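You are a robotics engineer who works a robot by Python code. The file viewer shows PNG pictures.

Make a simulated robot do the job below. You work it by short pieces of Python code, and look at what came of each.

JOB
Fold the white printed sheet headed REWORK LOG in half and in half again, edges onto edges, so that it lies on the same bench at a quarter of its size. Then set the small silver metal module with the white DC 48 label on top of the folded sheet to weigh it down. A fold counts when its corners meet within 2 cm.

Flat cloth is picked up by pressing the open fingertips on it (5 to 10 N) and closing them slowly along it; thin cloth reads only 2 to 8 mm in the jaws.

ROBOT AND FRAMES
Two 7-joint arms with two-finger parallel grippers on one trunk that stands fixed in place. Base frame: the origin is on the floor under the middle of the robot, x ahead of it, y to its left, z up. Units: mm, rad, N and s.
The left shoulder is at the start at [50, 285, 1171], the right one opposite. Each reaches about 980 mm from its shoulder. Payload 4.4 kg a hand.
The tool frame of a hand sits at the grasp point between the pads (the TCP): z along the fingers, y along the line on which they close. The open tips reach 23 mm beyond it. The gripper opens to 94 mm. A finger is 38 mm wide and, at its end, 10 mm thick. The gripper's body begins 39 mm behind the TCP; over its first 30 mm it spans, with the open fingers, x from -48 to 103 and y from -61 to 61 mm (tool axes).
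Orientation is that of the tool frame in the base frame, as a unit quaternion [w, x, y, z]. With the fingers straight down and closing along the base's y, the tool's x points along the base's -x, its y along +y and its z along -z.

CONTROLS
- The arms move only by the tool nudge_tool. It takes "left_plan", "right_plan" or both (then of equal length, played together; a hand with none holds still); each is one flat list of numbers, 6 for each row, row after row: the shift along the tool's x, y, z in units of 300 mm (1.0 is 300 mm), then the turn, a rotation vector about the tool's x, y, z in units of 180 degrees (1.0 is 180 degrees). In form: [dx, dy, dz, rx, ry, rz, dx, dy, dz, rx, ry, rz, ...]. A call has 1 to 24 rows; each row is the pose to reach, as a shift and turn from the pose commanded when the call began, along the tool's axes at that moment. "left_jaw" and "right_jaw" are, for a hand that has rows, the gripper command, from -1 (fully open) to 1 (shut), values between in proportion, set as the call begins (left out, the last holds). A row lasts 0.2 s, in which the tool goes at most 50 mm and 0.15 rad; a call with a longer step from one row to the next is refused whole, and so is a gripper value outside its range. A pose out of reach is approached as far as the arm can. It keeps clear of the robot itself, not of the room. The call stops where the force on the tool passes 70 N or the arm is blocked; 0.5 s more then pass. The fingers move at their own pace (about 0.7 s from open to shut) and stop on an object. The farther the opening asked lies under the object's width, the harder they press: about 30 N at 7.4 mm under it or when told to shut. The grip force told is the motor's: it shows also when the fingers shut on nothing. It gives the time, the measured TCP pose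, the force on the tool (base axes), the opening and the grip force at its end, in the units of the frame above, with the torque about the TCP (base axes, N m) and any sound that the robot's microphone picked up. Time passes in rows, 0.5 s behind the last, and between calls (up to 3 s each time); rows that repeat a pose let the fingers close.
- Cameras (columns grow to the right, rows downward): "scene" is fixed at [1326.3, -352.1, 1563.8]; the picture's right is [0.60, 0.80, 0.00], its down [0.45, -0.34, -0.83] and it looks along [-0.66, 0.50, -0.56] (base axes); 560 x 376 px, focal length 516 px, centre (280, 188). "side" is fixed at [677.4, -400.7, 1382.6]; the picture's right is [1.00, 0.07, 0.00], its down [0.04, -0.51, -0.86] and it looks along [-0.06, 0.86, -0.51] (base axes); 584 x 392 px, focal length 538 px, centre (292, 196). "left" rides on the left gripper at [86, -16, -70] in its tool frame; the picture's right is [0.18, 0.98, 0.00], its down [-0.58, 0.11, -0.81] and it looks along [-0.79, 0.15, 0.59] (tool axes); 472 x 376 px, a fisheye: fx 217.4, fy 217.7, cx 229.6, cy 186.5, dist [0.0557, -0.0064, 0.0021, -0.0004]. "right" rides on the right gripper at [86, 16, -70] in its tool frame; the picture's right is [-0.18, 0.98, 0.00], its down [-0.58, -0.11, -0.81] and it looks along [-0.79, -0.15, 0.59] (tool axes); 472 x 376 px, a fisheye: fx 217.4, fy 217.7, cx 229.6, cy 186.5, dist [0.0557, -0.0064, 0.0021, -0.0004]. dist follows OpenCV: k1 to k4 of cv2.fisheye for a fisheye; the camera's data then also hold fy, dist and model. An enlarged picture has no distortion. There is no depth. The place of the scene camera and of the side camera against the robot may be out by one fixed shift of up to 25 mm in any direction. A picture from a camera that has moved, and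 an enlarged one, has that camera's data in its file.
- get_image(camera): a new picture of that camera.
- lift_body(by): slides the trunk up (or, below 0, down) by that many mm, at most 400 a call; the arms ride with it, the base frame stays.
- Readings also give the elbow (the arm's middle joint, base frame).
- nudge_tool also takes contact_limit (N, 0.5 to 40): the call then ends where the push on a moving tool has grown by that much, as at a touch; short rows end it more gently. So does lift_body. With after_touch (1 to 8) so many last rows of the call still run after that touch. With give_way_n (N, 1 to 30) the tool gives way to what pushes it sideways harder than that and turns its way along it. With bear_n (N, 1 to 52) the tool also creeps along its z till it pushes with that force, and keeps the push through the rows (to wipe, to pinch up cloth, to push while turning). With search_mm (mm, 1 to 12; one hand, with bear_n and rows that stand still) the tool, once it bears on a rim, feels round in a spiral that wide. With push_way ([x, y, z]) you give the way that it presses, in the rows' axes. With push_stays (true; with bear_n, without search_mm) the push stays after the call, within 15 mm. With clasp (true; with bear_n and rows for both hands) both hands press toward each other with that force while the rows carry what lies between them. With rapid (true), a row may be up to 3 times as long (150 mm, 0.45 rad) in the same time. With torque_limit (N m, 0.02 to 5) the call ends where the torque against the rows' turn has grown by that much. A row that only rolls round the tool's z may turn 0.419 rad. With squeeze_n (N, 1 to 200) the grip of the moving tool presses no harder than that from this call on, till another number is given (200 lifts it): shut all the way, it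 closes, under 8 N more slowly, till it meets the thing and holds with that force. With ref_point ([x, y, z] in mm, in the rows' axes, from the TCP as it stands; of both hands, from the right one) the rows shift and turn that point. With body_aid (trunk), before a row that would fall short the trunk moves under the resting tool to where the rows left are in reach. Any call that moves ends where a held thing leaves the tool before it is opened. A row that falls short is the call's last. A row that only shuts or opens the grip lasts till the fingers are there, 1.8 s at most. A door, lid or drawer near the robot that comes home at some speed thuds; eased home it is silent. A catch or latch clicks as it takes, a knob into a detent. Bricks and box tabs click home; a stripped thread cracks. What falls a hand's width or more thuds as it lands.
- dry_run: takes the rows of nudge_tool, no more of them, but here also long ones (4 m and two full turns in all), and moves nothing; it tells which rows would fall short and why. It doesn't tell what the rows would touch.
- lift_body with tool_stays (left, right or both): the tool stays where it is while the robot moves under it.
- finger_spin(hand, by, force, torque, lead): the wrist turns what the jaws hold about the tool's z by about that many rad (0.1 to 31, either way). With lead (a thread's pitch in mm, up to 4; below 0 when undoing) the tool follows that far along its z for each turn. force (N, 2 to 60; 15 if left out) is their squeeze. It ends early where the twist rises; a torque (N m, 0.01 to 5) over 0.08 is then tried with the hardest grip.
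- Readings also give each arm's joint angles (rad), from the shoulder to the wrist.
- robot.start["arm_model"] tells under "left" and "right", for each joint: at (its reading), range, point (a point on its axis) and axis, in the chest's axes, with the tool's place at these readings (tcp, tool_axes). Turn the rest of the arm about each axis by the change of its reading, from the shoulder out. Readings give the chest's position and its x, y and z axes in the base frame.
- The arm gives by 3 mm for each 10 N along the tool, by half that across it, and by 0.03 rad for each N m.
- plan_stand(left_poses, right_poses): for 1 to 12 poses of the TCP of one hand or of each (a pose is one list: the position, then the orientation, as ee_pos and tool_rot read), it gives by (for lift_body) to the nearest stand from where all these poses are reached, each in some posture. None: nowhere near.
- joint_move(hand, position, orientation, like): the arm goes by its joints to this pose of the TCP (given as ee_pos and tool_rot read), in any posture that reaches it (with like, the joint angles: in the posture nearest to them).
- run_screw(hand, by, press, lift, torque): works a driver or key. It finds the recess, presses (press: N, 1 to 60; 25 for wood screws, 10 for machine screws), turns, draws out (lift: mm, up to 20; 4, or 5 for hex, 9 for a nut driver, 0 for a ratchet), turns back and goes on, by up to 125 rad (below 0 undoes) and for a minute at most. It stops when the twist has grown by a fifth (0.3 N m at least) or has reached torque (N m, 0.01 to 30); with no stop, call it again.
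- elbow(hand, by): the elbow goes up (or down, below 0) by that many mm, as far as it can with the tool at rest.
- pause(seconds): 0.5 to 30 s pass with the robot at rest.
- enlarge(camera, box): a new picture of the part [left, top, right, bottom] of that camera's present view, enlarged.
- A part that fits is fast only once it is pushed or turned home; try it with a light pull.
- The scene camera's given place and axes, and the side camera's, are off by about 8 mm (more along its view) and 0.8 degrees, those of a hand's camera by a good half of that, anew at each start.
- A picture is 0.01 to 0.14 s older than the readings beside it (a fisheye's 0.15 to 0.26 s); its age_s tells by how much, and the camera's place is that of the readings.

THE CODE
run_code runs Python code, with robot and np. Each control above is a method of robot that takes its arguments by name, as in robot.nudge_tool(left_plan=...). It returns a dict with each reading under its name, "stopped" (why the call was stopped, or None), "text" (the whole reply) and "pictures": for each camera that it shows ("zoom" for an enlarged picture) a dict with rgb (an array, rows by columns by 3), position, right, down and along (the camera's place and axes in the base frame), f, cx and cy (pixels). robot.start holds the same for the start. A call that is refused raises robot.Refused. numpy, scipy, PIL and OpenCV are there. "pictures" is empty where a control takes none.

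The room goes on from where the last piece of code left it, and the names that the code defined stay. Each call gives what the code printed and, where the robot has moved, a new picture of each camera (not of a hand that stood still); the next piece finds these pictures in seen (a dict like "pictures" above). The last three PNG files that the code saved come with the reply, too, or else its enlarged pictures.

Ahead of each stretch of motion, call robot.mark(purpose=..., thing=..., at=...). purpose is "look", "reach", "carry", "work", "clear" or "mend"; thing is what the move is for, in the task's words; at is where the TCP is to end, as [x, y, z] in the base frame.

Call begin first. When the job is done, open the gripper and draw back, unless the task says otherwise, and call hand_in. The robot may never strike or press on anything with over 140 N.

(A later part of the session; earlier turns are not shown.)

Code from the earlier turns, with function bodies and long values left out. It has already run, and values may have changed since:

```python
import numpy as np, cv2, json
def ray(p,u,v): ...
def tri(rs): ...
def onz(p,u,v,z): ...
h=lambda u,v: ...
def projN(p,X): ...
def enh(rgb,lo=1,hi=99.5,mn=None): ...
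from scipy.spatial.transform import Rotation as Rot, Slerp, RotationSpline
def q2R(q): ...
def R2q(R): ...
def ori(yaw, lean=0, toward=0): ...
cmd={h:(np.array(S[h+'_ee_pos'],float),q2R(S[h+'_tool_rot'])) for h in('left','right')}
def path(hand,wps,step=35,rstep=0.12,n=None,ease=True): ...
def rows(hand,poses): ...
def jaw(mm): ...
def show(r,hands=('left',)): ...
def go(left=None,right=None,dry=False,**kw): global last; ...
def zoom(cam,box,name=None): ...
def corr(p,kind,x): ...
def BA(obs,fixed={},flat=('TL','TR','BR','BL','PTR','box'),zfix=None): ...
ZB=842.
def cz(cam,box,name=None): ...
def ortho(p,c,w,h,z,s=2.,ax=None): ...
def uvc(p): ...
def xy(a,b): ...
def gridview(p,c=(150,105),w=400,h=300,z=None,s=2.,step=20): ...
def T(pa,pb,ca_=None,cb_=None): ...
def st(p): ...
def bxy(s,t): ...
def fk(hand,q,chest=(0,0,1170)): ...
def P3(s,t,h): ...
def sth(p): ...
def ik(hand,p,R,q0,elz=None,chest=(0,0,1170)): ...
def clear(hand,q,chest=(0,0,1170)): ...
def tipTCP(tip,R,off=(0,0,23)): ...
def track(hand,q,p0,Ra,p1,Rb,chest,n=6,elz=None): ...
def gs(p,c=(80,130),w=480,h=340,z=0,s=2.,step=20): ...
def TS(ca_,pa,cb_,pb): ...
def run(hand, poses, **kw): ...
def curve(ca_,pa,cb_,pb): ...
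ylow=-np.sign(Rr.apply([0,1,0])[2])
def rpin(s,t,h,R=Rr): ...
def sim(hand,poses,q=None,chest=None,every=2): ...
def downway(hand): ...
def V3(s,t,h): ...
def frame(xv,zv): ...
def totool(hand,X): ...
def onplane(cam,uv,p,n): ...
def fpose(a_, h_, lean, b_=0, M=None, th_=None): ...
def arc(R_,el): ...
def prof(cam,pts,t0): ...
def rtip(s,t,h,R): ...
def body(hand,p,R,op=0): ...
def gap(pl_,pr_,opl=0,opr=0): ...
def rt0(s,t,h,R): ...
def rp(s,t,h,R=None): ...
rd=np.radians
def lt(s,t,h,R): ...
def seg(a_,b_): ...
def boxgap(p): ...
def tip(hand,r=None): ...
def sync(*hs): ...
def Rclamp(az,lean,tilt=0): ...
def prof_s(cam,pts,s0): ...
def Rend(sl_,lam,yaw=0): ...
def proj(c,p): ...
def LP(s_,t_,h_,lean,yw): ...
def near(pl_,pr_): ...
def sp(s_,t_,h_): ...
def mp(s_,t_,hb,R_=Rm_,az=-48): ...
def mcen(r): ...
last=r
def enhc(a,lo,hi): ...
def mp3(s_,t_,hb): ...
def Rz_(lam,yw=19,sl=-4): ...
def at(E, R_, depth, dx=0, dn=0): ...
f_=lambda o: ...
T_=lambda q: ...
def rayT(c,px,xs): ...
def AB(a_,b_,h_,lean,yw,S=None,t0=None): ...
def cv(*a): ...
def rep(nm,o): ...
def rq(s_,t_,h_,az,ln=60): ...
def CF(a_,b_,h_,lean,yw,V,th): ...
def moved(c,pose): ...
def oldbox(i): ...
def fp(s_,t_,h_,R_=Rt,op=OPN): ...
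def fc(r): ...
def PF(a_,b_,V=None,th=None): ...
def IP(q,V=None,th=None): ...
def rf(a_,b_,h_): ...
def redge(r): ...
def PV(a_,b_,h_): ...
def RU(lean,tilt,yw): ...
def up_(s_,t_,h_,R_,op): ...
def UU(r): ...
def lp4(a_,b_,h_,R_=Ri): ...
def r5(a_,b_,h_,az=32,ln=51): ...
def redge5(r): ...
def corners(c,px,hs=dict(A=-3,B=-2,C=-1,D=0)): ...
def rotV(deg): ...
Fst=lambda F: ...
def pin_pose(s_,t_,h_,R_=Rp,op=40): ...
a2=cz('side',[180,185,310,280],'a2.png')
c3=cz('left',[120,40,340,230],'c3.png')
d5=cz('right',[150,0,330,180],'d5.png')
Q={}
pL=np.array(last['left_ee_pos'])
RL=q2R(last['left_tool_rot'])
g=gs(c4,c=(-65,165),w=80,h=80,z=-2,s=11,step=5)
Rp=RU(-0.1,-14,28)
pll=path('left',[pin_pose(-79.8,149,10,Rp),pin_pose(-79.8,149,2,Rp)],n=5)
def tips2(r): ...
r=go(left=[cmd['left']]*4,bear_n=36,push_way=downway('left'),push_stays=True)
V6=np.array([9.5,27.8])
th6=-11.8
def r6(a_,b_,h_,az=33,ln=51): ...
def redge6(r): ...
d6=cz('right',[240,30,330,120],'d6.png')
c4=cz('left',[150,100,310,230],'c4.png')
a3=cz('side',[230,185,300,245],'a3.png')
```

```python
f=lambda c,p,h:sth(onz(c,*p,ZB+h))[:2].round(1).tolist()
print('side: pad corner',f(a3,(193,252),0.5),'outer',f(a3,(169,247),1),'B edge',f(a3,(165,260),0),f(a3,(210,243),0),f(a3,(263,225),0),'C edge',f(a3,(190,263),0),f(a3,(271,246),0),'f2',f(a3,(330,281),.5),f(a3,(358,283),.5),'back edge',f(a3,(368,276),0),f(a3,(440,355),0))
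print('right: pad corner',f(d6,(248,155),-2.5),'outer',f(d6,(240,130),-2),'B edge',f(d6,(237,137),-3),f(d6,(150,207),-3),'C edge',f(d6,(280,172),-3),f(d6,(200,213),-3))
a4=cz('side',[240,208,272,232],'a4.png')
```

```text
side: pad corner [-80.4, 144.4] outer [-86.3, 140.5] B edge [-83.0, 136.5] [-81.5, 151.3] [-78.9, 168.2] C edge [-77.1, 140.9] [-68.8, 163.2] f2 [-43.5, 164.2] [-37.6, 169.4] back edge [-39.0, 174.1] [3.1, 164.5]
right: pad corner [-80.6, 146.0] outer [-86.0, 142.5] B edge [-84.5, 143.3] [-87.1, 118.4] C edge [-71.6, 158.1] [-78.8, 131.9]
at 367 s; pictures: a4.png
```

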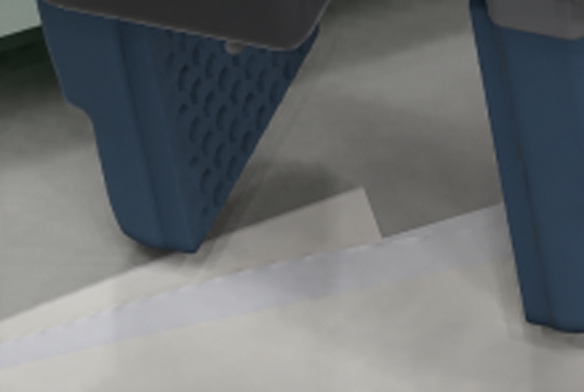

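```python
sync('right')
pr,Rr=cmd['right']
r=go(right=path('right',[(pr+V3(0,1,11),Rr),(r6(-76,25,7)[0]+np.array([0,0,5.]),r6(-76,25,7)[1])],n=4))
sync('right')
print(redge6(r),tips2(r))
c4=cz('left',[150,100,310,230])
sync('left')
p0,R_=cmd['left']
r=go(left=[(p0+R_.apply([0,y,0]),R_) for y in (3,4.5,4.5,4.5,4.5)],left_jaw=jaw(30),bear_n=36,push_way=downway('left'),push_stays=True,squeeze_n=200)
print(tips2(r),redge6(r))
d6=cz('right',[150,0,340,190],'d6.png')
c4=cz('left',[150,100,310,230],'c4.png')
a3=cz('side',[190,190,310,280],'a3.png')
```

```text
t 368.3 stopped None
right pos [500.1, 317.0, 870.4] z [ 65.  42. -64.] y [54. 34. 77.] F [0.4, -0.5, 0.0] T [0.0, 0.02, -0.01] open 0.0 grip 0.2 elbow [429.0, -121.3, 1113.3] q [1.379, -0.356, -1.96, 1.3, -2.627, 1.018, 0.026]
chest [-3.0, -1.0, 1194.9]
[[-54.8, 23.8, 5.2], [-92.8, 24.3, 5.4]] ([[-77.5, 148.8, -1.1], [-42.3, 167.4, -0.6]], 'Ftool', array([ 14. ,  -3.8, -33.6]), 'cop y', 0.8)
t 369.4 stopped None
left pos [580.1, 397.6, 867.6] z [  8.  22. -97.] y [ 96. -30.   1.] F [-5.9, 5.6, 34.9] T [-0.37, -0.04, -0.09] open 31.6 grip 6.8 elbow [309.6, 616.8, 1183.8] q [1.562, 0.958, -1.984, 1.763, 1.267, -1.281, -0.97]
chest [-3.1, -1.1, 1194.8]
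([[-69.5, 153.3, -0.7], [-41.6, 168.0, -0.4]], 'Ftool', array([ 11.7,  -7. , -33.1]), 'cop y', 9.8) [[-56.4, 24.6, 6.0], [-94.4, 25.2, 6.1]]
at 369 s; pictures: scene, right, left, side, d6.png, c4.png, a3.png
```

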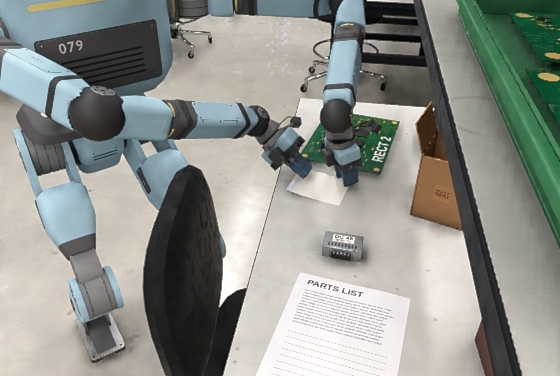

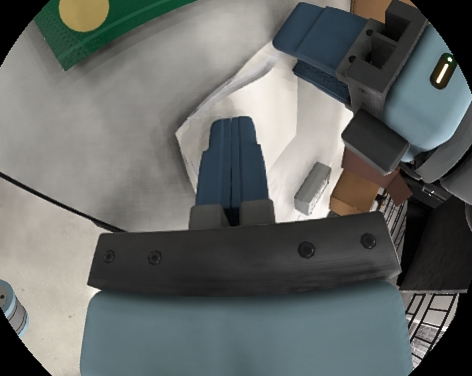

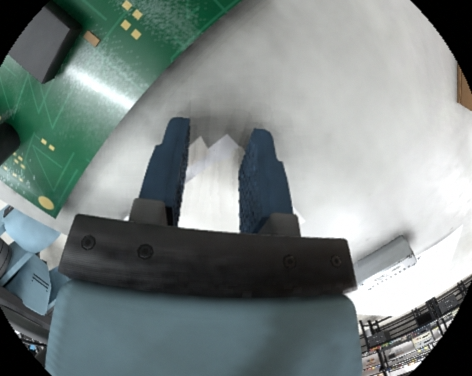

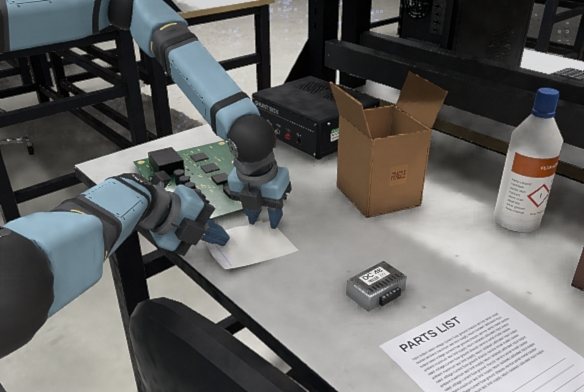

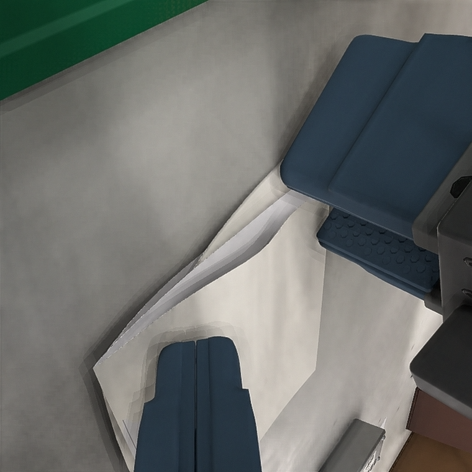

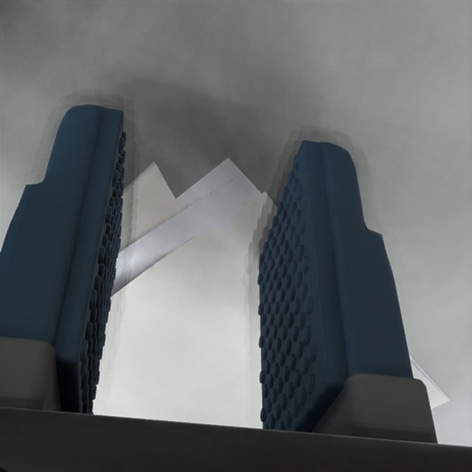

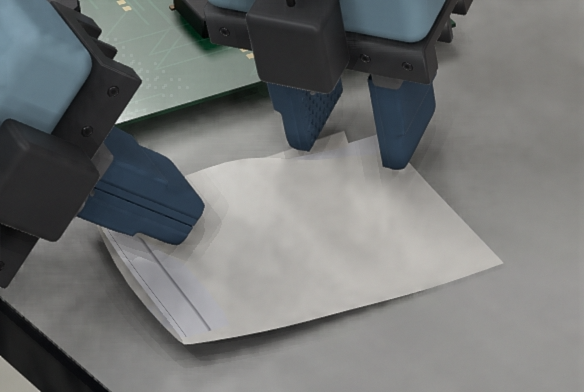

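```python
V5=V6.copy();th5=th6
Q=corners(c4,dict(A=(228,157),B=(153,162),C=(241,172),D=(265,192)),dict(A=-3,B=-3,C=-2.5,D=-2))
d7=cz('right',[165,20,305,160],'d7.png')
a4=cz('side',[215,200,290,250],'a4.png')
b2=cz('scene',[275,150,365,212],'b2.png')
print('V',sth(onz(a3,186,344,ZB+2)),'K',sth(onz(a3,503,263,ZB+1)))
```

```text
{'A': [-61.7, 180.4], 'B': [-73.8, 169.8], 'C': [-57.4, 179.5], 'D': [-50.2, 179.1]}
rel A {'A': [0.0, 0.0], 'B': [-9.7, -12.9], 'C': [4.3, 0.0], 'D': [11.5, 1.1]}
{'AB': 16.1, 'AC': 4.4, 'AD': 11.6, 'BC': 19.1, 'BD': 25.4, 'CD': 7.2}
V [ 1.6 33.4  2. ] K [ 41.  156.2   1. ]
at 369 s; pictures: d7.png, a4.png, b2.png
```

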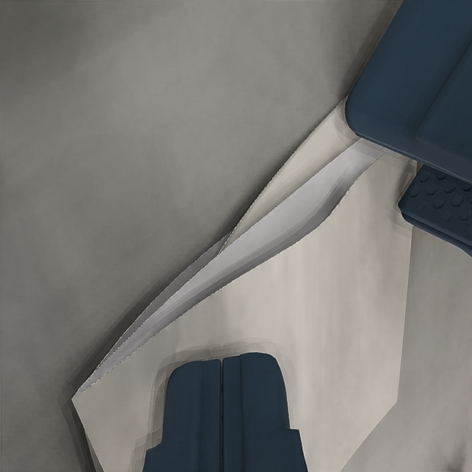

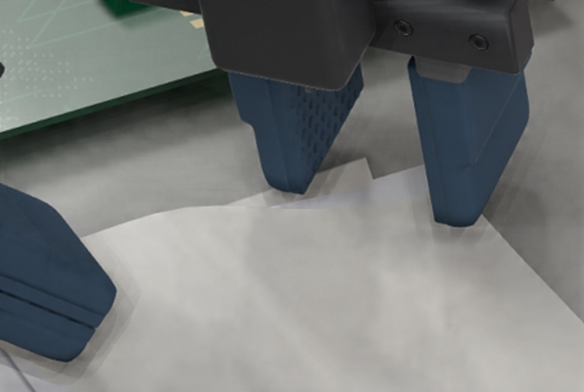

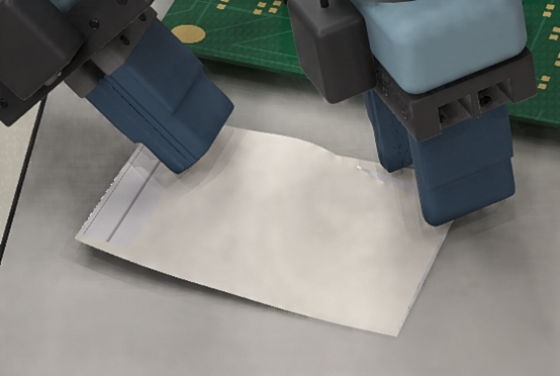

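```python
print('near',[sth(onz(d7,72,398,ZB+h_)) for h_ in (-2,2,6)])
print('V',TS(a3,(186,344),b2,(75,238)),'K',TS(a3,(503,263),b2,(398,336)))
pr=np.array(last['right_ee_pos']);Rr=q2R(last['right_tool_rot'])
print([sth(pr+Rr.apply((x,ylow*11,23))) for x in (-19,19)])
```

```text
near [array([-87.1,  56.3,  -2. ]), array([-90.4,  55.2,   2. ]), array([-93.7,  54. ,   6. ])]
V (array([ 9.2, 28.7,  9.2]), 0.1) K (array([ 38.2, 158.7,  -1.8]), 0.0)
[array([-40.7,  63.4,   6. ]), array([-77.8,  71.8,   6.1])]
at 369 s; pictures: none, as the robot has not moved
```

```python
V6=np.array([10.5,27.5]);th6=-14.
sync('right')
pr,Rr=cmd['right']
def PV6(a_,b_,h_):
    q=PF(a_,b_,V6,th6)-V6;return V3(q[0],q[1],h_)
robot.mark(purpose='mend',thing='iron the spine of the REWORK LOG sheet',at=[float(x) for x in pr+PV6(-4,-16,-6)])
r=go(right=[(pr+PV6(-2,0,-3),Rr),(pr+PV6(-4,0,-6),Rr)])
pr,Rr=cmd['right']
r=go(right=[(pr,Rr)]*2+path('right',[(pr+PV6(0,-19,0),Rr)],n=6),bear_n=24,push_way=downway('right'),push_stays=True)
print(redge6(r),Fst(r['right_force']),tips2(r))
d6=cz('right',[150,0,340,190],'d6.png')
c4=cz('left',[150,100,310,230],'c4.png')
a3=cz('side',[190,190,310,280],'a3.png')
```

```text
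t 370.3 stopped None
right pos [498.1, 321.7, 865.1] z [ 65.  42. -64.] y [54. 34. 77.] F [0.3, -0.1, 3.4] T [-0.04, -0.06, -0.02] open 0.0 grip 0.0 elbow [425.8, -114.6, 1111.2] q [1.367, -0.367, -1.967, 1.285, -2.635, 1.014, 0.028]
chest [-3.3, -1.2, 1194.9]
t 372.2 stopped None
right pos [486.6, 312.8, 862.9] z [ 67.  43. -61.] y [51. 34. 79.] F [12.5, 11.0, 24.7] T [0.01, -0.81, 0.35] open 0.0 grip 0.0 elbow [425.3, -122.7, 1108.7] q [1.363, -0.353, -1.981, 1.332, -2.693, 1.042, 0.066]
chest [-4.9, -2.6, 1193.7]
[[-59.9, 8.8, -1.8], [-97.9, 7.6, -2.0]] [ 1.1 16.6 24.7] ([[-69.1, 150.5, -0.4], [-40.9, 165.1, -0.1]], 'Ftool', array([  6.2,  -6.6, -33.9]), 'cop y', 11.0)
at 372 s; pictures: scene, right, side, d6.png, c4.png, a3.png
```

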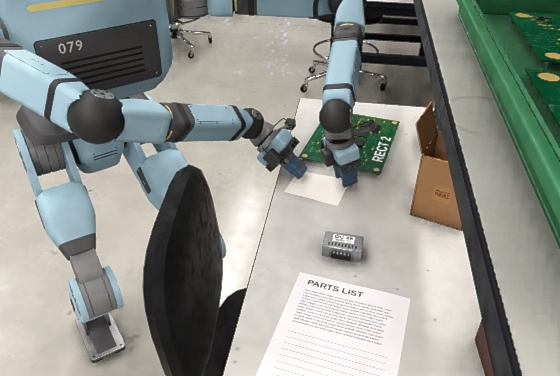

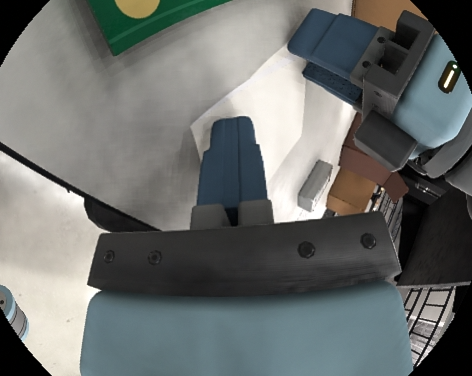

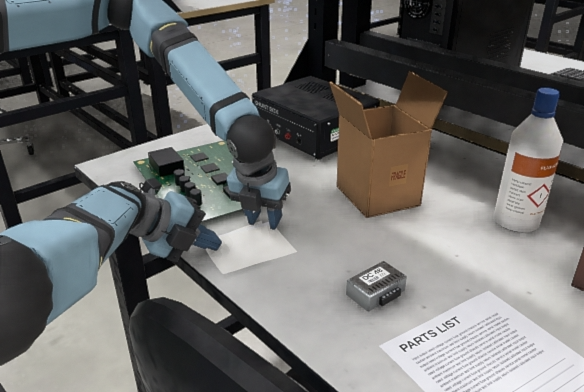

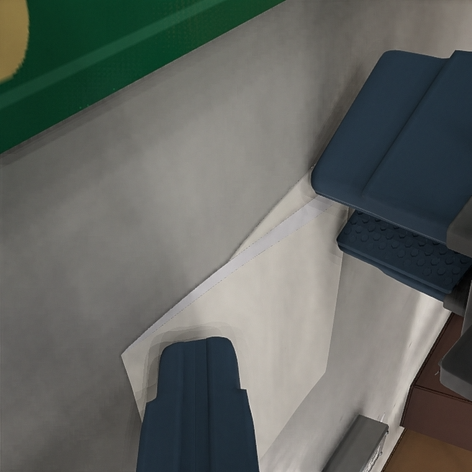

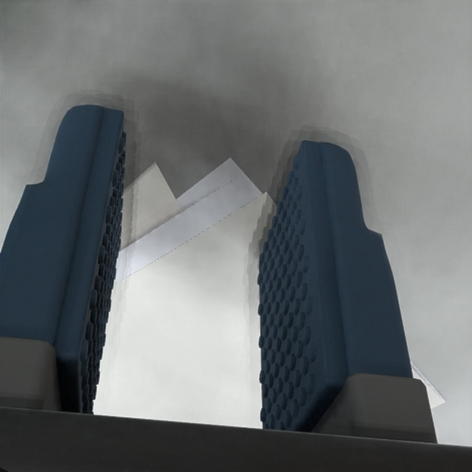

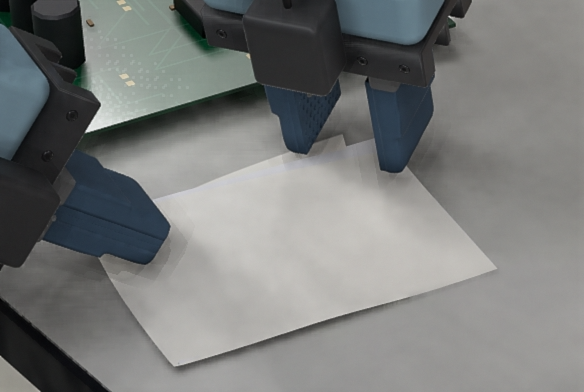

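```python
nr=sth(onz(d6,121,354,ZB-3));Vn=sth(onz(a3,176,366,ZB+1));Kn=sth(onz(a3,497,268,ZB+1))
print('near',nr,'V',Vn,'K',Kn,np.linalg.norm(Kn-Vn),np.degrees(np.arctan2(*(Kn-Vn)[:2])))
V5=Vn[:2].copy();th5=-13.
Q=corners(c4,dict(A=(231,157),B=(156,162),C=(242,173),D=(266,192)),dict(A=-3,B=-3,C=-2.5,D=-2))
print(np.linalg.norm(Q['A']-nr),redge5(last))
g=gs(a3,c=(-25,105),w=180,h=190,z=1,s=5,step=10);g.save('g2.png')
```

```text
near [-95.2  49.4  -3. ] V [ 8.7 23.9  1. ] K [ 41.9 152.3   1. ] 132.64977652158706 14.476639422249535
{'A': [-60.7, 177.9], 'B': [-72.9, 167.4], 'C': [-56.6, 176.6], 'D': [-49.5, 176.3]}
rel A {'A': [0.0, 0.0], 'B': [-9.5, -13.0], 'C': [4.3, -0.4], 'D': [11.2, 0.9]}
{'AB': 16.1, 'AC': 4.3, 'AD': 11.3, 'BC': 18.7, 'BD': 25.0, 'CD': 7.1}
133.060339214969 [array([-58.8,  13.8,  -1.8]), array([-96.8,  13.2,  -2. ])]
at 372 s; pictures: g2.png
```

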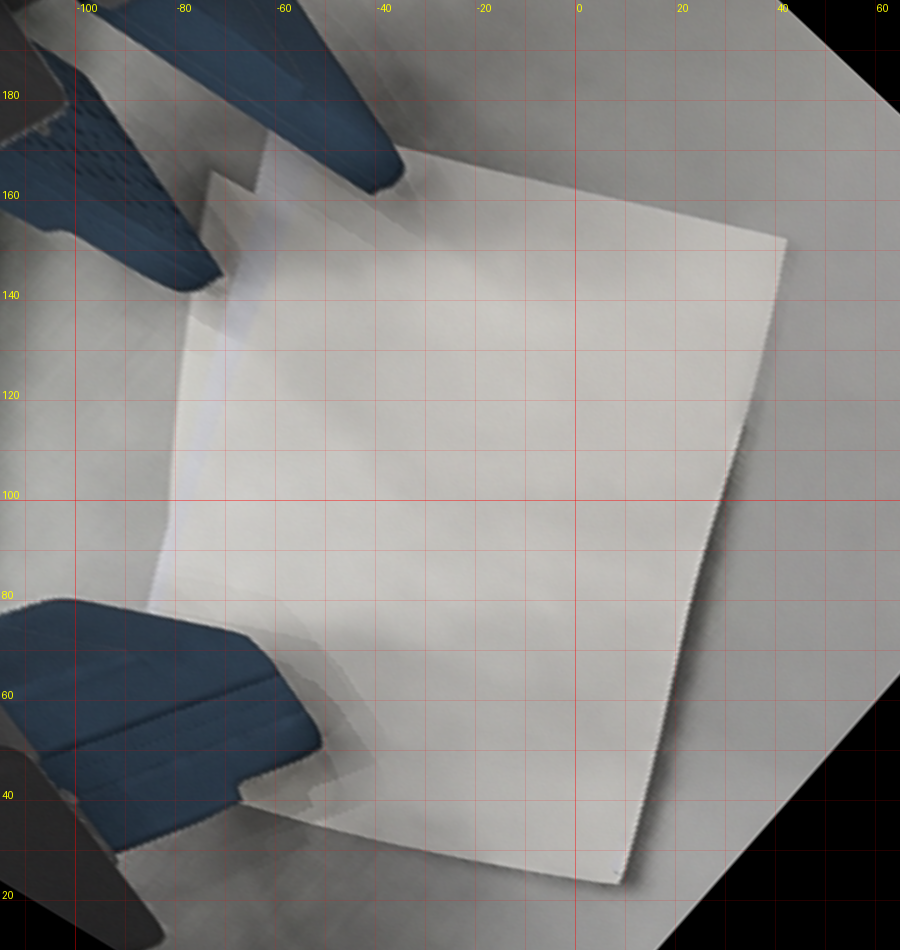

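```python
sync('right')
pr,Rr=cmd['right']
r=go(right=[(pr+PV6(0,3,0),Rr),(pr+PV6(0,4,0),Rr)],bear_n=24,push_way=downway('right'),push_stays=True)
print(redge5(r),Fst(r['right_force']))
sync('left')
p0,R_=cmd['left']
Rb=RU(-28,10,-10)
tg=fp(-70.4,160.4,8,Rb,50)
pll=path('left',[(p0+V3(0,0,22),R_),(tg[0]+np.array([0,0,18.]),tg[1]),(tg[0]+np.array([0,0,10.]),tg[1])],step=16,rstep=0.13)
robot.mark(purpose='mend',thing='anchor the inner corner of the REWORK LOG sheet',at=[float(x) for x in tg[0]])
r=go(left=pll[:3])
r=go(left=pll[3:],left_jaw=jaw(50))
sync('left')
print(fc(r))
c4=cz('left',[115,50,225,160],'c4.png')
d6=cz('right',[150,0,340,190],'d6.png')
```

```text
t 372.7 stopped None
right pos [487.1, 313.2, 863.0] z [ 67.  42. -62.] y [51. 34. 79.] F [6.6, 4.6, 23.0] T [-0.05, -0.63, 0.18] open 0.0 grip 0.1 elbow [429.6, -121.4, 1107.1] q [1.363, -0.354, -1.979, 1.328, -2.684, 1.042, 0.061]
chest [-5.1, -3.0, 1193.6]
[array([-58.9,  14.3,  -1.7]), array([-96.9,  13.8,  -2. ])] [ 1.4  7.9 23. ]
t 373.9 stopped stopped in row 3 (left hand): the held thing left the tool; the commanded pose is now the measured one
left pos [577.9, 397.1, 875.5] z [  9.  19. -98.] y [ 94. -33.   2.] F [-0.4, 0.4, 0.4] T [0.01, -0.01, 0.0] open 29.6 grip 0.0 elbow [298.7, 625.7, 1188.7] q [1.566, 0.983, -1.963, 1.785, 1.278, -1.267, -1.021]
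chest [-0.8, -1.2, 1193.8]
Traceback (most recent call last):
  File "code298", line 12, in <module>
    r=go(left=pll[3:],left_jaw=jaw(50))
  File "code9", line 46, in go
    r=robot.nudge_tool(**a,**kw);last=r
Refused: row 1 steps farther than a row can; nothing moved
at 374 s; pictures: scene, left, side
```

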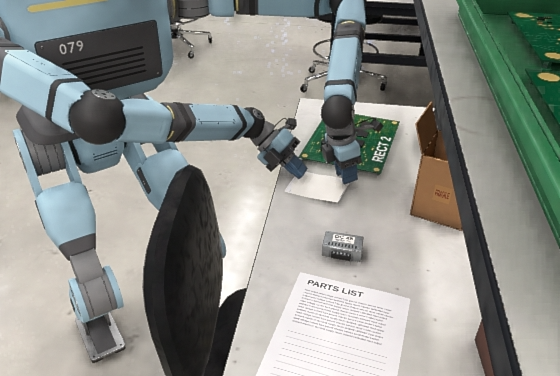

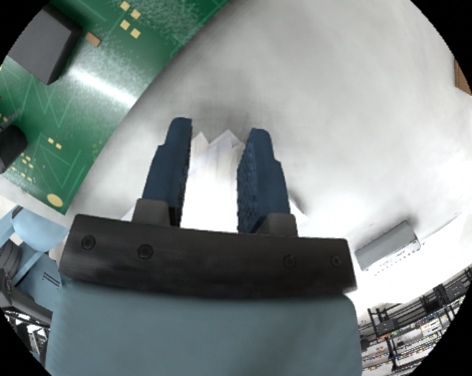

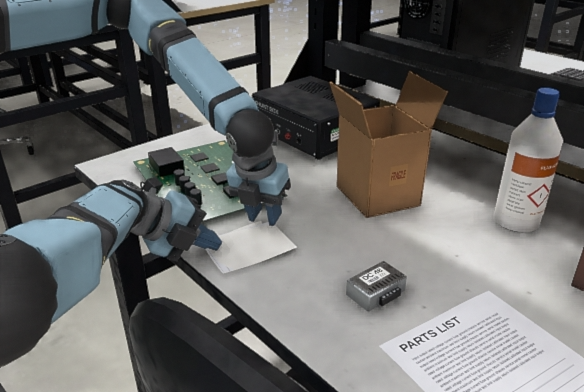

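```python
c4=cz('left',[175,105,265,185],'c4.png')
d6=cz('right',[240,30,330,120],'d6.png')
print(tips2(last))
```

```text
([[-69.9, 151.6, 7.4], [-43.2, 164.4, 8.0]], 'Ftool', array([ 0.3, -0.5, -0.4]), 'cop y', None)
at 374 s; pictures: c4.png, d6.png
```

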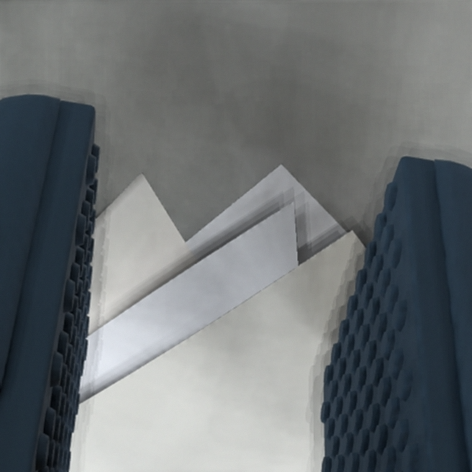

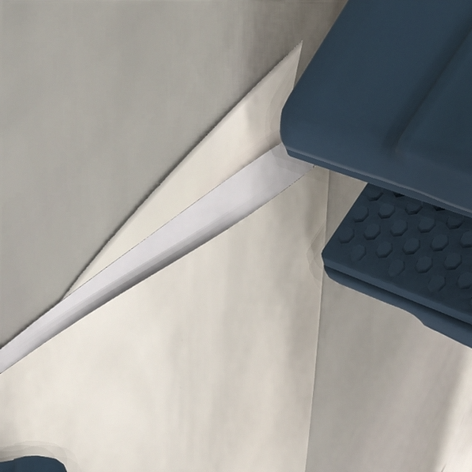

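```python
Q=corners(c4,dict(A=(280,165),B=(141,174),C=(293,200),D=(352,230)),dict(A=-3,B=-3,C=-1,D=-1))
Bt=Q['B']
tg=fp(Bt[0]+2.6,Bt[1]-7,8,Rb,50)
pll=path('left',[(tg[0]+np.array([0,0,9.]),tg[1]),fp(Bt[0]+2.6,Bt[1]-7,3,Rb,50)],step=16,rstep=0.13)
r=go(left=pll,left_jaw=jaw(50))
print(fc(r))
c4=cz('left',[115,50,225,160],'c4.png')
d6=cz('right',[150,0,340,190],'d6.png')
```

```text
{'A': [-62.4, 177.4], 'B': [-75.6, 166.8], 'C': [-59.0, 175.3], 'D': [-50.4, 176.1]}
rel A {'A': [0.0, 0.0], 'B': [-10.5, -13.3], 'C': [3.8, -1.3], 'D': [12.0, 1.4]}
{'AB': 16.9, 'AC': 4.4, 'AD': 12.2, 'BC': 18.7, 'BD': 27.0, 'CD': 8.7}
t 376.2 stopped None
left pos [567.8, 376.2, 882.8] z [ 15. -47. -87.] y [ 58. -68.  46.] F [0.6, 0.6, 0.5] T [-0.02, 0.02, -0.02] open 49.7 grip 0.0 elbow [232.8, 662.3, 1158.4] q [1.398, 1.161, -1.77, 1.772, 1.824, -0.846, -2.051]
chest [-0.6, -1.2, 1193.9]
[-71.8 160.4   1.6]
at 376 s; pictures: scene, left, side, c4.png, d6.png
```

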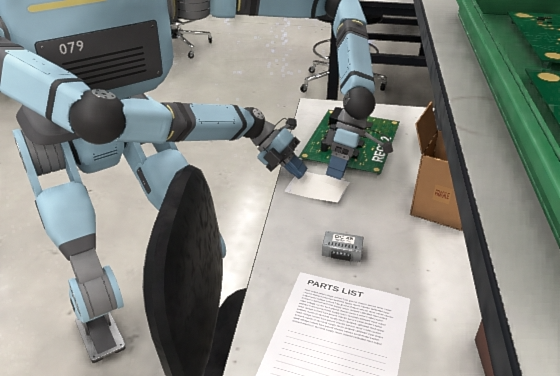

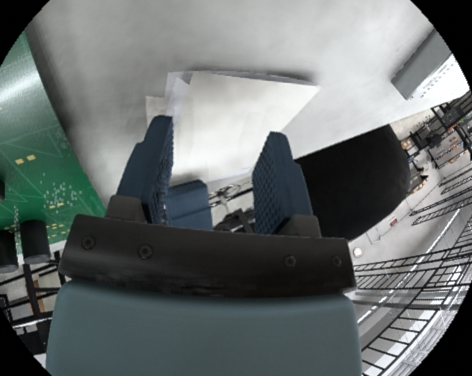

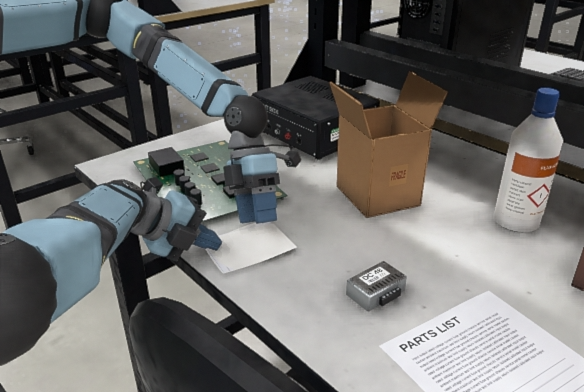

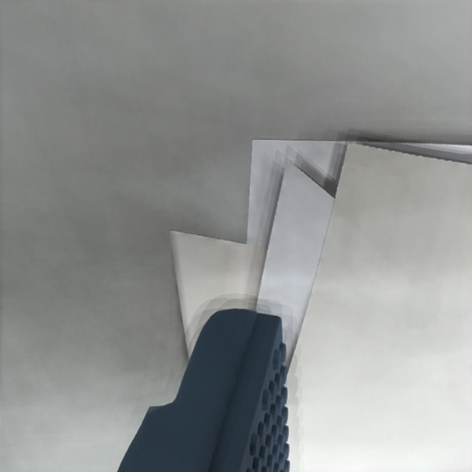

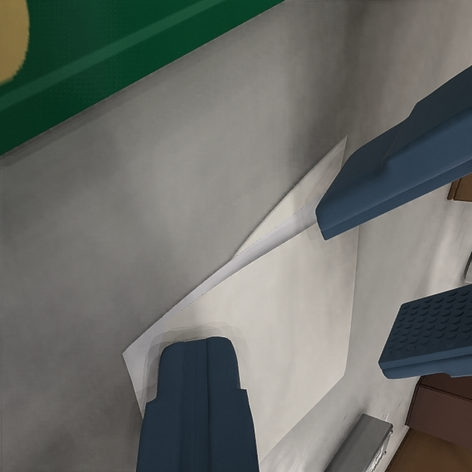

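```python
sync('left')
p0,R_=cmd['left']
r=go(left=[(p0+V3(-1.3,3.5,0),R_),(p0+V3(-1.3,3.5,-2),R_)])
r=go(left=[cmd['left']]*4,bear_n=40,push_way=downway('left'),push_stays=True)
print(fc(r))
c3=cz('left',[115,50,225,160],'c3.png')
sync('right')
pr,Rr=cmd['right'];Vc=P3(V5[0],V5[1],0)
plr=[rotV(0)]*3+[rotV(x) for x in (0.8,2,3.2,4.4,5.6,6.8,8,9)]
robot.mark(purpose='mend',thing='turn the top half of the REWORK LOG sheet onto the corners',at=[float(x) for x in plr[-1][0]])
r=go(right=plr,bear_n=40,push_way=downway('right'),push_stays=True)
print(redge5(r),Fst(r['right_force']),Fst(r['left_force']),fc(r))
a2=cz('side',[190,190,310,280],'a2.png')
c4=cz('left',[115,50,225,160],'c4.png')
d5=cz('right',[150,0,340,190],'d5.png')
```

```text
t 376.9 stopped None
left pos [568.7, 378.3, 881.2] z [ 15. -47. -87.] y [ 58. -68.  46.] F [0.1, 0.0, -1.2] T [-0.03, -0.03, 0.03] open 49.7 grip 0.0 elbow [232.1, 663.2, 1157.6] q [1.393, 1.162, -1.768, 1.763, 1.827, -0.848, -2.059]
chest [-0.6, -1.3, 1193.9]
t 377.9 stopped None
left pos [567.7, 378.3, 880.4] z [ 15. -45. -88.] y [ 57. -68.  45.] F [-6.4, 0.3, 36.1] T [0.84, 0.3, 0.14] open 47.6 grip 0.0 elbow [233.3, 662.4, 1156.7] q [1.382, 1.155, -1.768, 1.758, 1.803, -0.843, -2.047]
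chest [-4.1, -3.0, 1195.4]
[-72.7 162.4   0.1]
t 380.5 stopped None
right pos [479.3, 309.9, 863.3] z [ 60.  53. -60.] y [44. 41. 80.] F [17.1, 12.0, 37.5] T [0.06, -1.17, 0.34] open 0.0 grip 0.1 elbow [434.1, -140.4, 1109.1] q [1.377, -0.307, -1.995, 1.384, -2.733, 0.915, 0.009]
chest [-5.5, -3.8, 1194.0]
[array([-62.4,   9.4,  -1.1]), array([-99.8,   2.7,  -1.5])] [ 3.6 20.6 37.5] [-2.8 -7.1 40.4] [-72.8 161.2   0.7]
at 381 s; pictures: scene, right, left, side, a2.png, c4.png, d5.png
```

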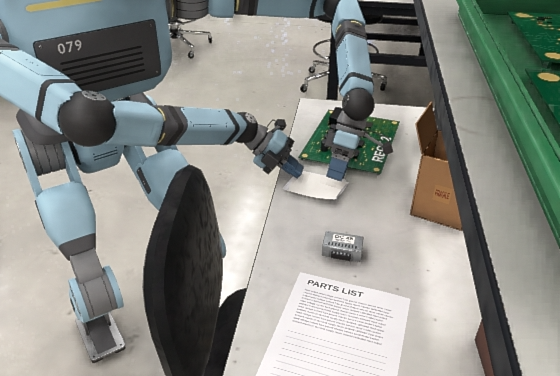

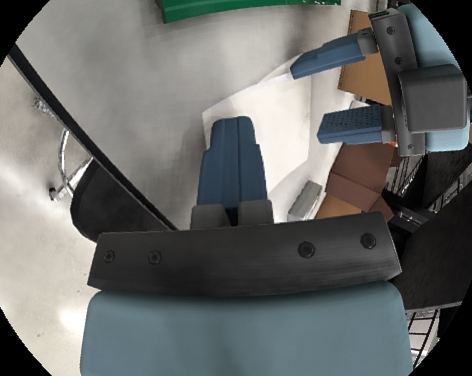

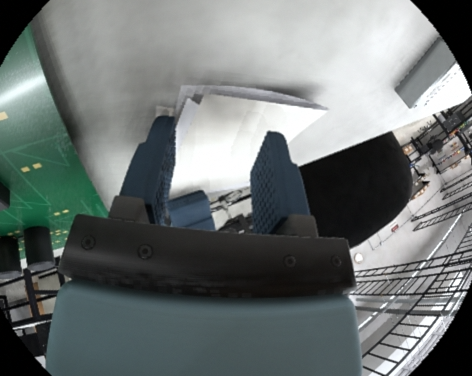

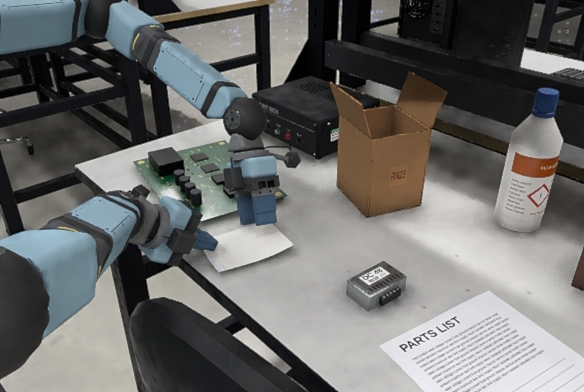

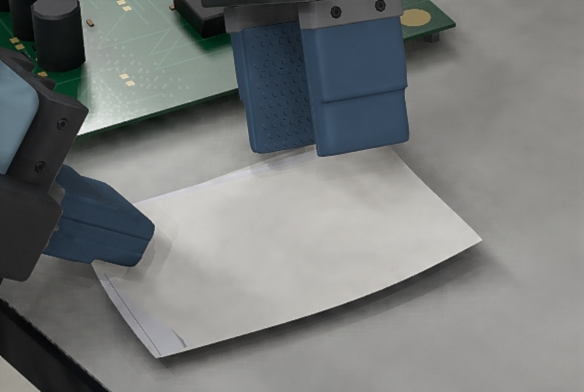

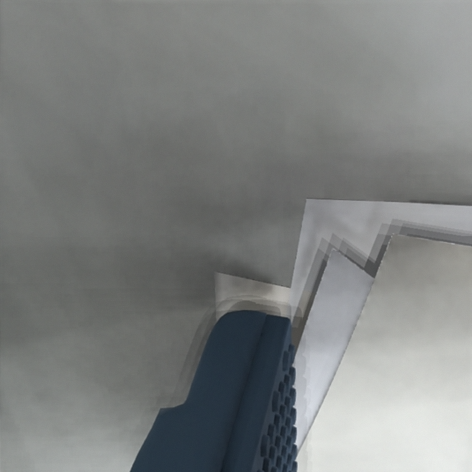

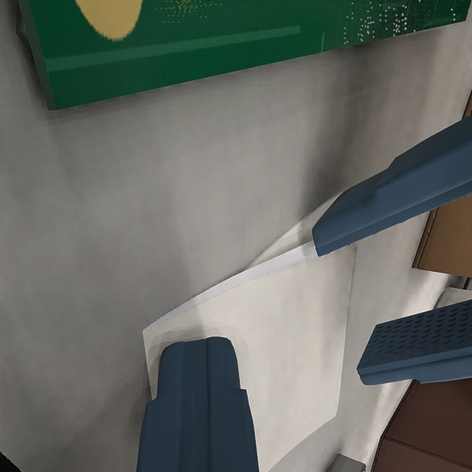

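```python
Q=corners(c4,dict(A=(306,199),B=(215,271),C=(332,251),D=(395,235)),dict(A=-3,B=-3,C=1,D=2))
b2=cz('scene',[275,150,365,212],'b2.png')
print('near',[sth(onz(d5,142,331,ZB+h_)) for h_ in (-3,2)])
```

```text
{'A': [-60.3, 176.4], 'B': [-74.3, 168.0], 'C': [-58.6, 170.7], 'D': [-49.6, 171.9]}
rel A {'A': [0.0, 0.0], 'B': [-11.7, -11.3], 'C': [3.0, -5.1], 'D': [11.5, -1.9]}
{'AB': 16.3, 'AC': 7.2, 'AD': 12.6, 'BC': 16.5, 'BD': 25.5, 'CD': 9.1}
near [array([-98.8,  46.2,  -3. ]), array([-103. ,   42.6,    2. ])]
at 381 s; pictures: b2.png
```

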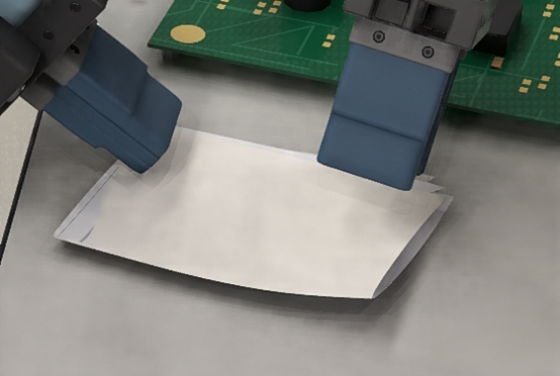

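```python
sync('right')
pr,Rr=cmd['right']
r=go(right=[rotV(0)]*0+[(pr+PV6(0,4,2),Rr),(pr+PV6(0,6,6),Rr)])
r=go(left=[cmd['left']]*3,bear_n=15,push_way=downway('left'),push_stays=True)
pr,Rr=cmd['right']
robot.mark(purpose='mend',thing='let the top half of the REWORK LOG sheet rise, to grip it',at=[float(x) for x in pr+PV6(0,-34,36)])
plr=path('right',[(pr+PV6(0,0,26),r6(0,0,0,36,53)[1]),(pr+PV6(2,-12,42),r6(0,0,0,32,58)[1]),(pr+PV6(4,-32,44),r6(0,0,0,31,60)[1])],n=7)
r=go(right=plr)
sync('right')
print(redge5(r),fc(r),Fst(r['left_force']))
a2=cz('side',[185,185,315,280],'a2.png')
c4=cz('left',[110,40,350,230],'c4.png')
d5=cz('right',[110,0,350,210],'d5.png')
```

```text
t 381.3 stopped None
right pos [481.3, 311.4, 863.1] z [ 59.  53. -61.] y [45. 41. 79.] F [5.3, 3.0, 25.0] T [-0.05, -0.63, 0.11] open 0.0 grip 0.0 elbow [436.8, -139.7, 1111.6] q [1.382, -0.312, -1.993, 1.375, -2.7, 0.908, -0.009]
chest [-5.6, -3.9, 1193.8]
t 382.2 stopped None
left pos [568.7, 377.8, 879.6] z [ 15. -46. -87.] y [ 57. -68.  46.] F [-2.2, -3.3, 18.6] T [0.31, 0.14, 0.08] open 48.2 grip 0.1 elbow [230.1, 661.6, 1153.3] q [1.379, 1.157, -1.758, 1.758, 1.813, -0.848, -2.053]
chest [-3.7, -1.7, 1194.2]
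t 384.1 stopped None
right pos [458.9, 291.2, 898.4] z [ 72.  43. -55.] y [47. 27. 84.] F [0.3, -1.5, 0.2] T [-0.04, 0.0, 0.0] open 0.0 grip 0.0 elbow [440.1, -142.0, 1120.7] q [1.405, -0.302, -1.953, 1.522, -2.786, 1.199, 0.182]
chest [-0.8, -0.6, 1194.3]
[array([-55.2, -20. ,  34.4]), array([-93.1, -19.2,  34.9])] [-72.  163.4  -0.2] [-0.3 -2.4 15.9]
at 384 s; pictures: scene, right, side, a2.png, c4.png, d5.png
```

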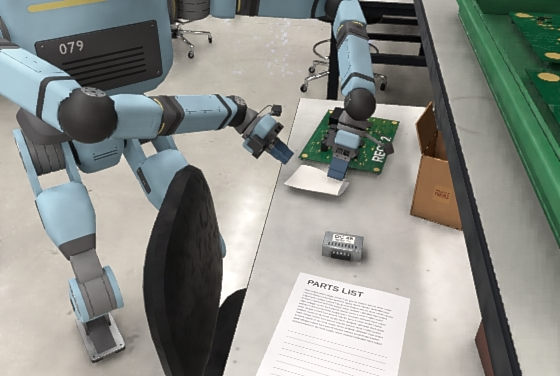

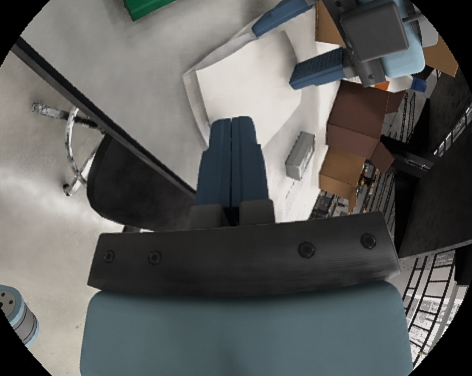

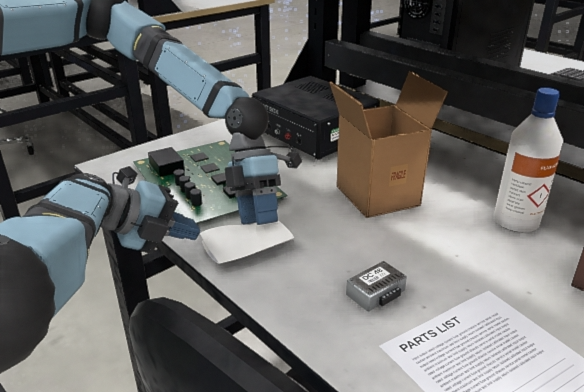

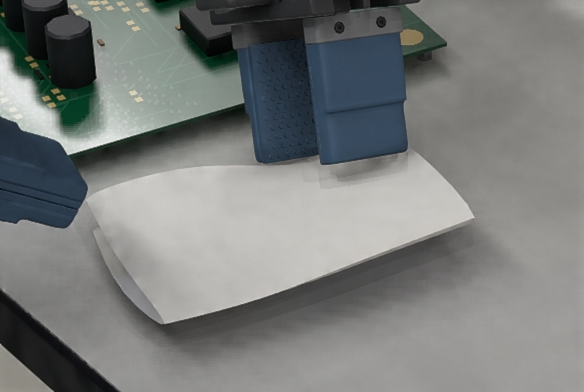

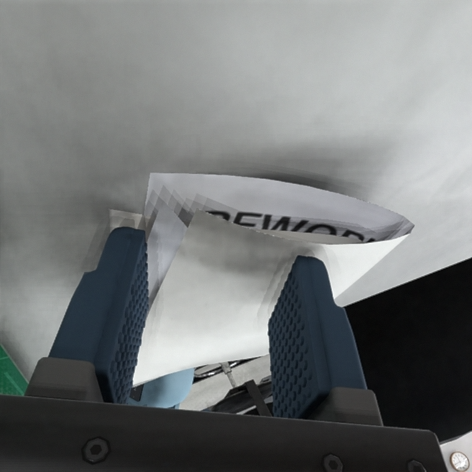

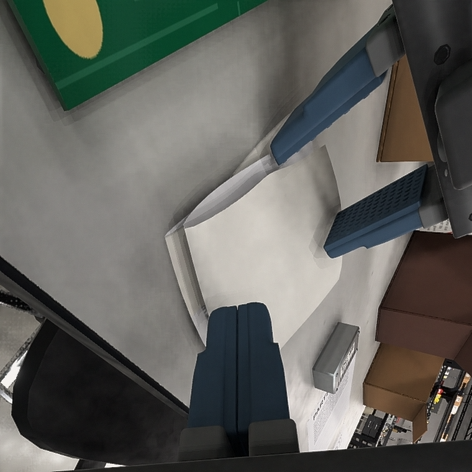

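```python
b2=cz('scene',[275,150,365,212],'b2.png')
d6=cz('right',[160,40,260,160],'d6.png')
a3=cz('side',[190,205,260,275],'a3.png')
for nm,(A_,pa,B_,pb) in dict(stat=(a2,(93,231),d5,(166,236)),near=(a2,(86,201),d5,(184,226)),K=(a2,(474,217),c4,(414,226))).items():
    q,e=TS(A_,pa,B_,pb);print(nm,q,e,IP(q,V5,th5))
```

```text
stat [-96.4  51.   -2.3] 0.9 [-108.5    2.8   -2.3]
near [-101.3   52.    10.4] 0.9 [-113.5    2.6   10.4]
K [ 35.1 151.5  26.7] 0.2 [ -3.  130.3  26.7]
at 384 s; pictures: b2.png, d6.png, a3.png
```

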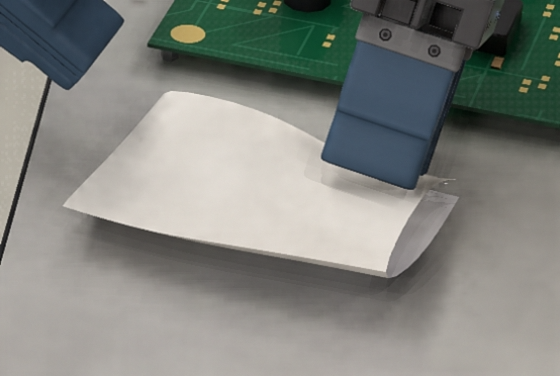

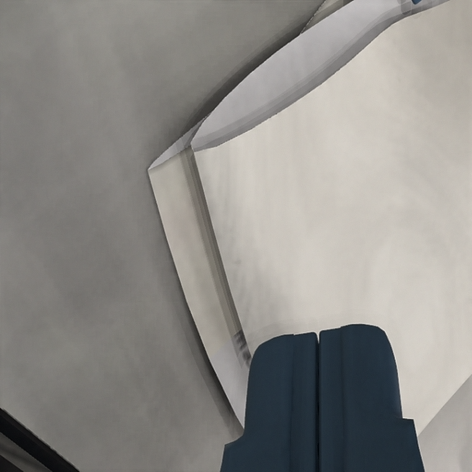

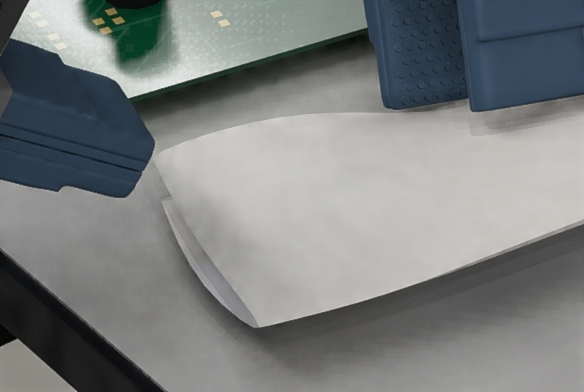

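```python
print('V',IP(TS(a3,(256,327),b2,(63,206))[0],V5,th5))
st_sp=[(161,201),(172,232),(192,268),(220,303),(256,327)]
mv_sp=[(154,158),(168,195),(195,235),(228,280),(256,327)]
print('stat',[IP(q,V5,th5).tolist() for q in cv(d6,[(149,171),(165,235),(190,320),(215,385),(240,432)],a3,st_sp)])
print('mov',[IP(q,V5,th5).tolist() for q in cv(d6,[(193,152),(205,200),(220,260),(235,315),(250,365)],a3,mv_sp)])
print('mov b2',[IP(q,V5,th5).tolist() for q in cv(b2,[(165,93),(140,122),(115,150),(90,178)],a3,mv_sp)])
c5=cz('left',[140,70,240,170],'c5.png')
```

```text
V [-8.6 -3.5 17.7]
stat [[-108.6, 2.4, -2.2], [-98.5, -0.0, -0.6], [-80.7, -1.7, -1.4], [-53.9, 5.6, -11.7], [-48.4, -1.4, -0.4]]
mov [[-113.1, 2.6, 11.0], [-105.8, 1.4, 11.5], [-95.6, -0.2, 11.9], [-84.0, -0.6, 11.2], [-70.8, -0.0, 9.8]]
mov b2 [[-111.6, 2.1, 11.6], [-88.2, -0.4, 10.5], [-60.8, -1.2, 12.9], [-33.9, -1.8, 15.7]]
at 384 s; pictures: c5.png
```

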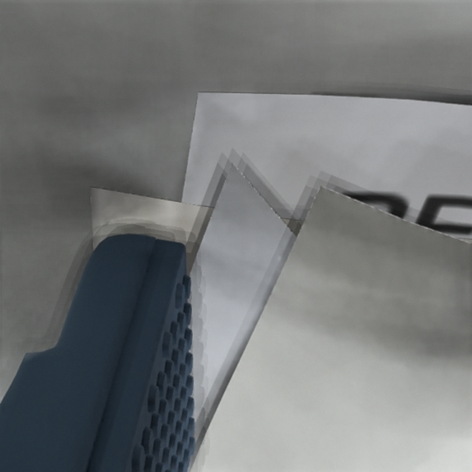

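```python
sync('left')
p0,R_=cmd['left']
cpt=p0+R_.apply((17,-(last['left_opening']/2+9),23))
def rollL(deg,ax=PV6(1,0,0)):
    M=Rot.from_rotvec(ax*rd(-deg));return (cpt+M.apply(p0-cpt),M*R_)
pll=[rollL(x) for x in (2,6,10,13,14)]
print([sth(pll[-1][0]+pll[-1][1].apply(o)).round() for o in [(86,-16,-70),(104,-34,-55),(27,-61,-39),(-19,-24,23)]],boxgap(pll[-1]))
go(left=pll,dry=True)
r=go(left=pll,bear_n=15,push_way=downway('left'),push_stays=True)
print(fc(r),Fst(r['left_force']))
a3=cz('side',[185,190,300,280],'a3.png')
d6=cz('right',[150,10,300,160],'d6.png')
c4=cz('left',[110,40,350,230],'c4.png')
b2=cz('scene',[275,150,365,212])
```

```text
[array([-81., 265.,  56.]), array([-89., 274.,  29.]), array([-119.,  197.,   36.]), array([-68., 130.,  19.])] 40
every row is in reach
t 385.5 stopped None
left pos [578.1, 384.2, 880.0] z [ -4. -57. -82.] y [ 67. -62.  40.] F [-3.4, -1.2, 18.7] T [0.26, 0.35, 0.1] open 48.4 grip 0.1 elbow [251.6, 650.2, 1143.8] q [1.337, 1.107, -1.696, 1.609, 2.087, -1.037, -2.162]
chest [-1.1, -0.6, 1194.3]
[-72.3 163.7  -2. ] [-1.6 -3.3 18.7]
at 385 s; pictures: scene, left, side, a3.png, d6.png, c4.png
```

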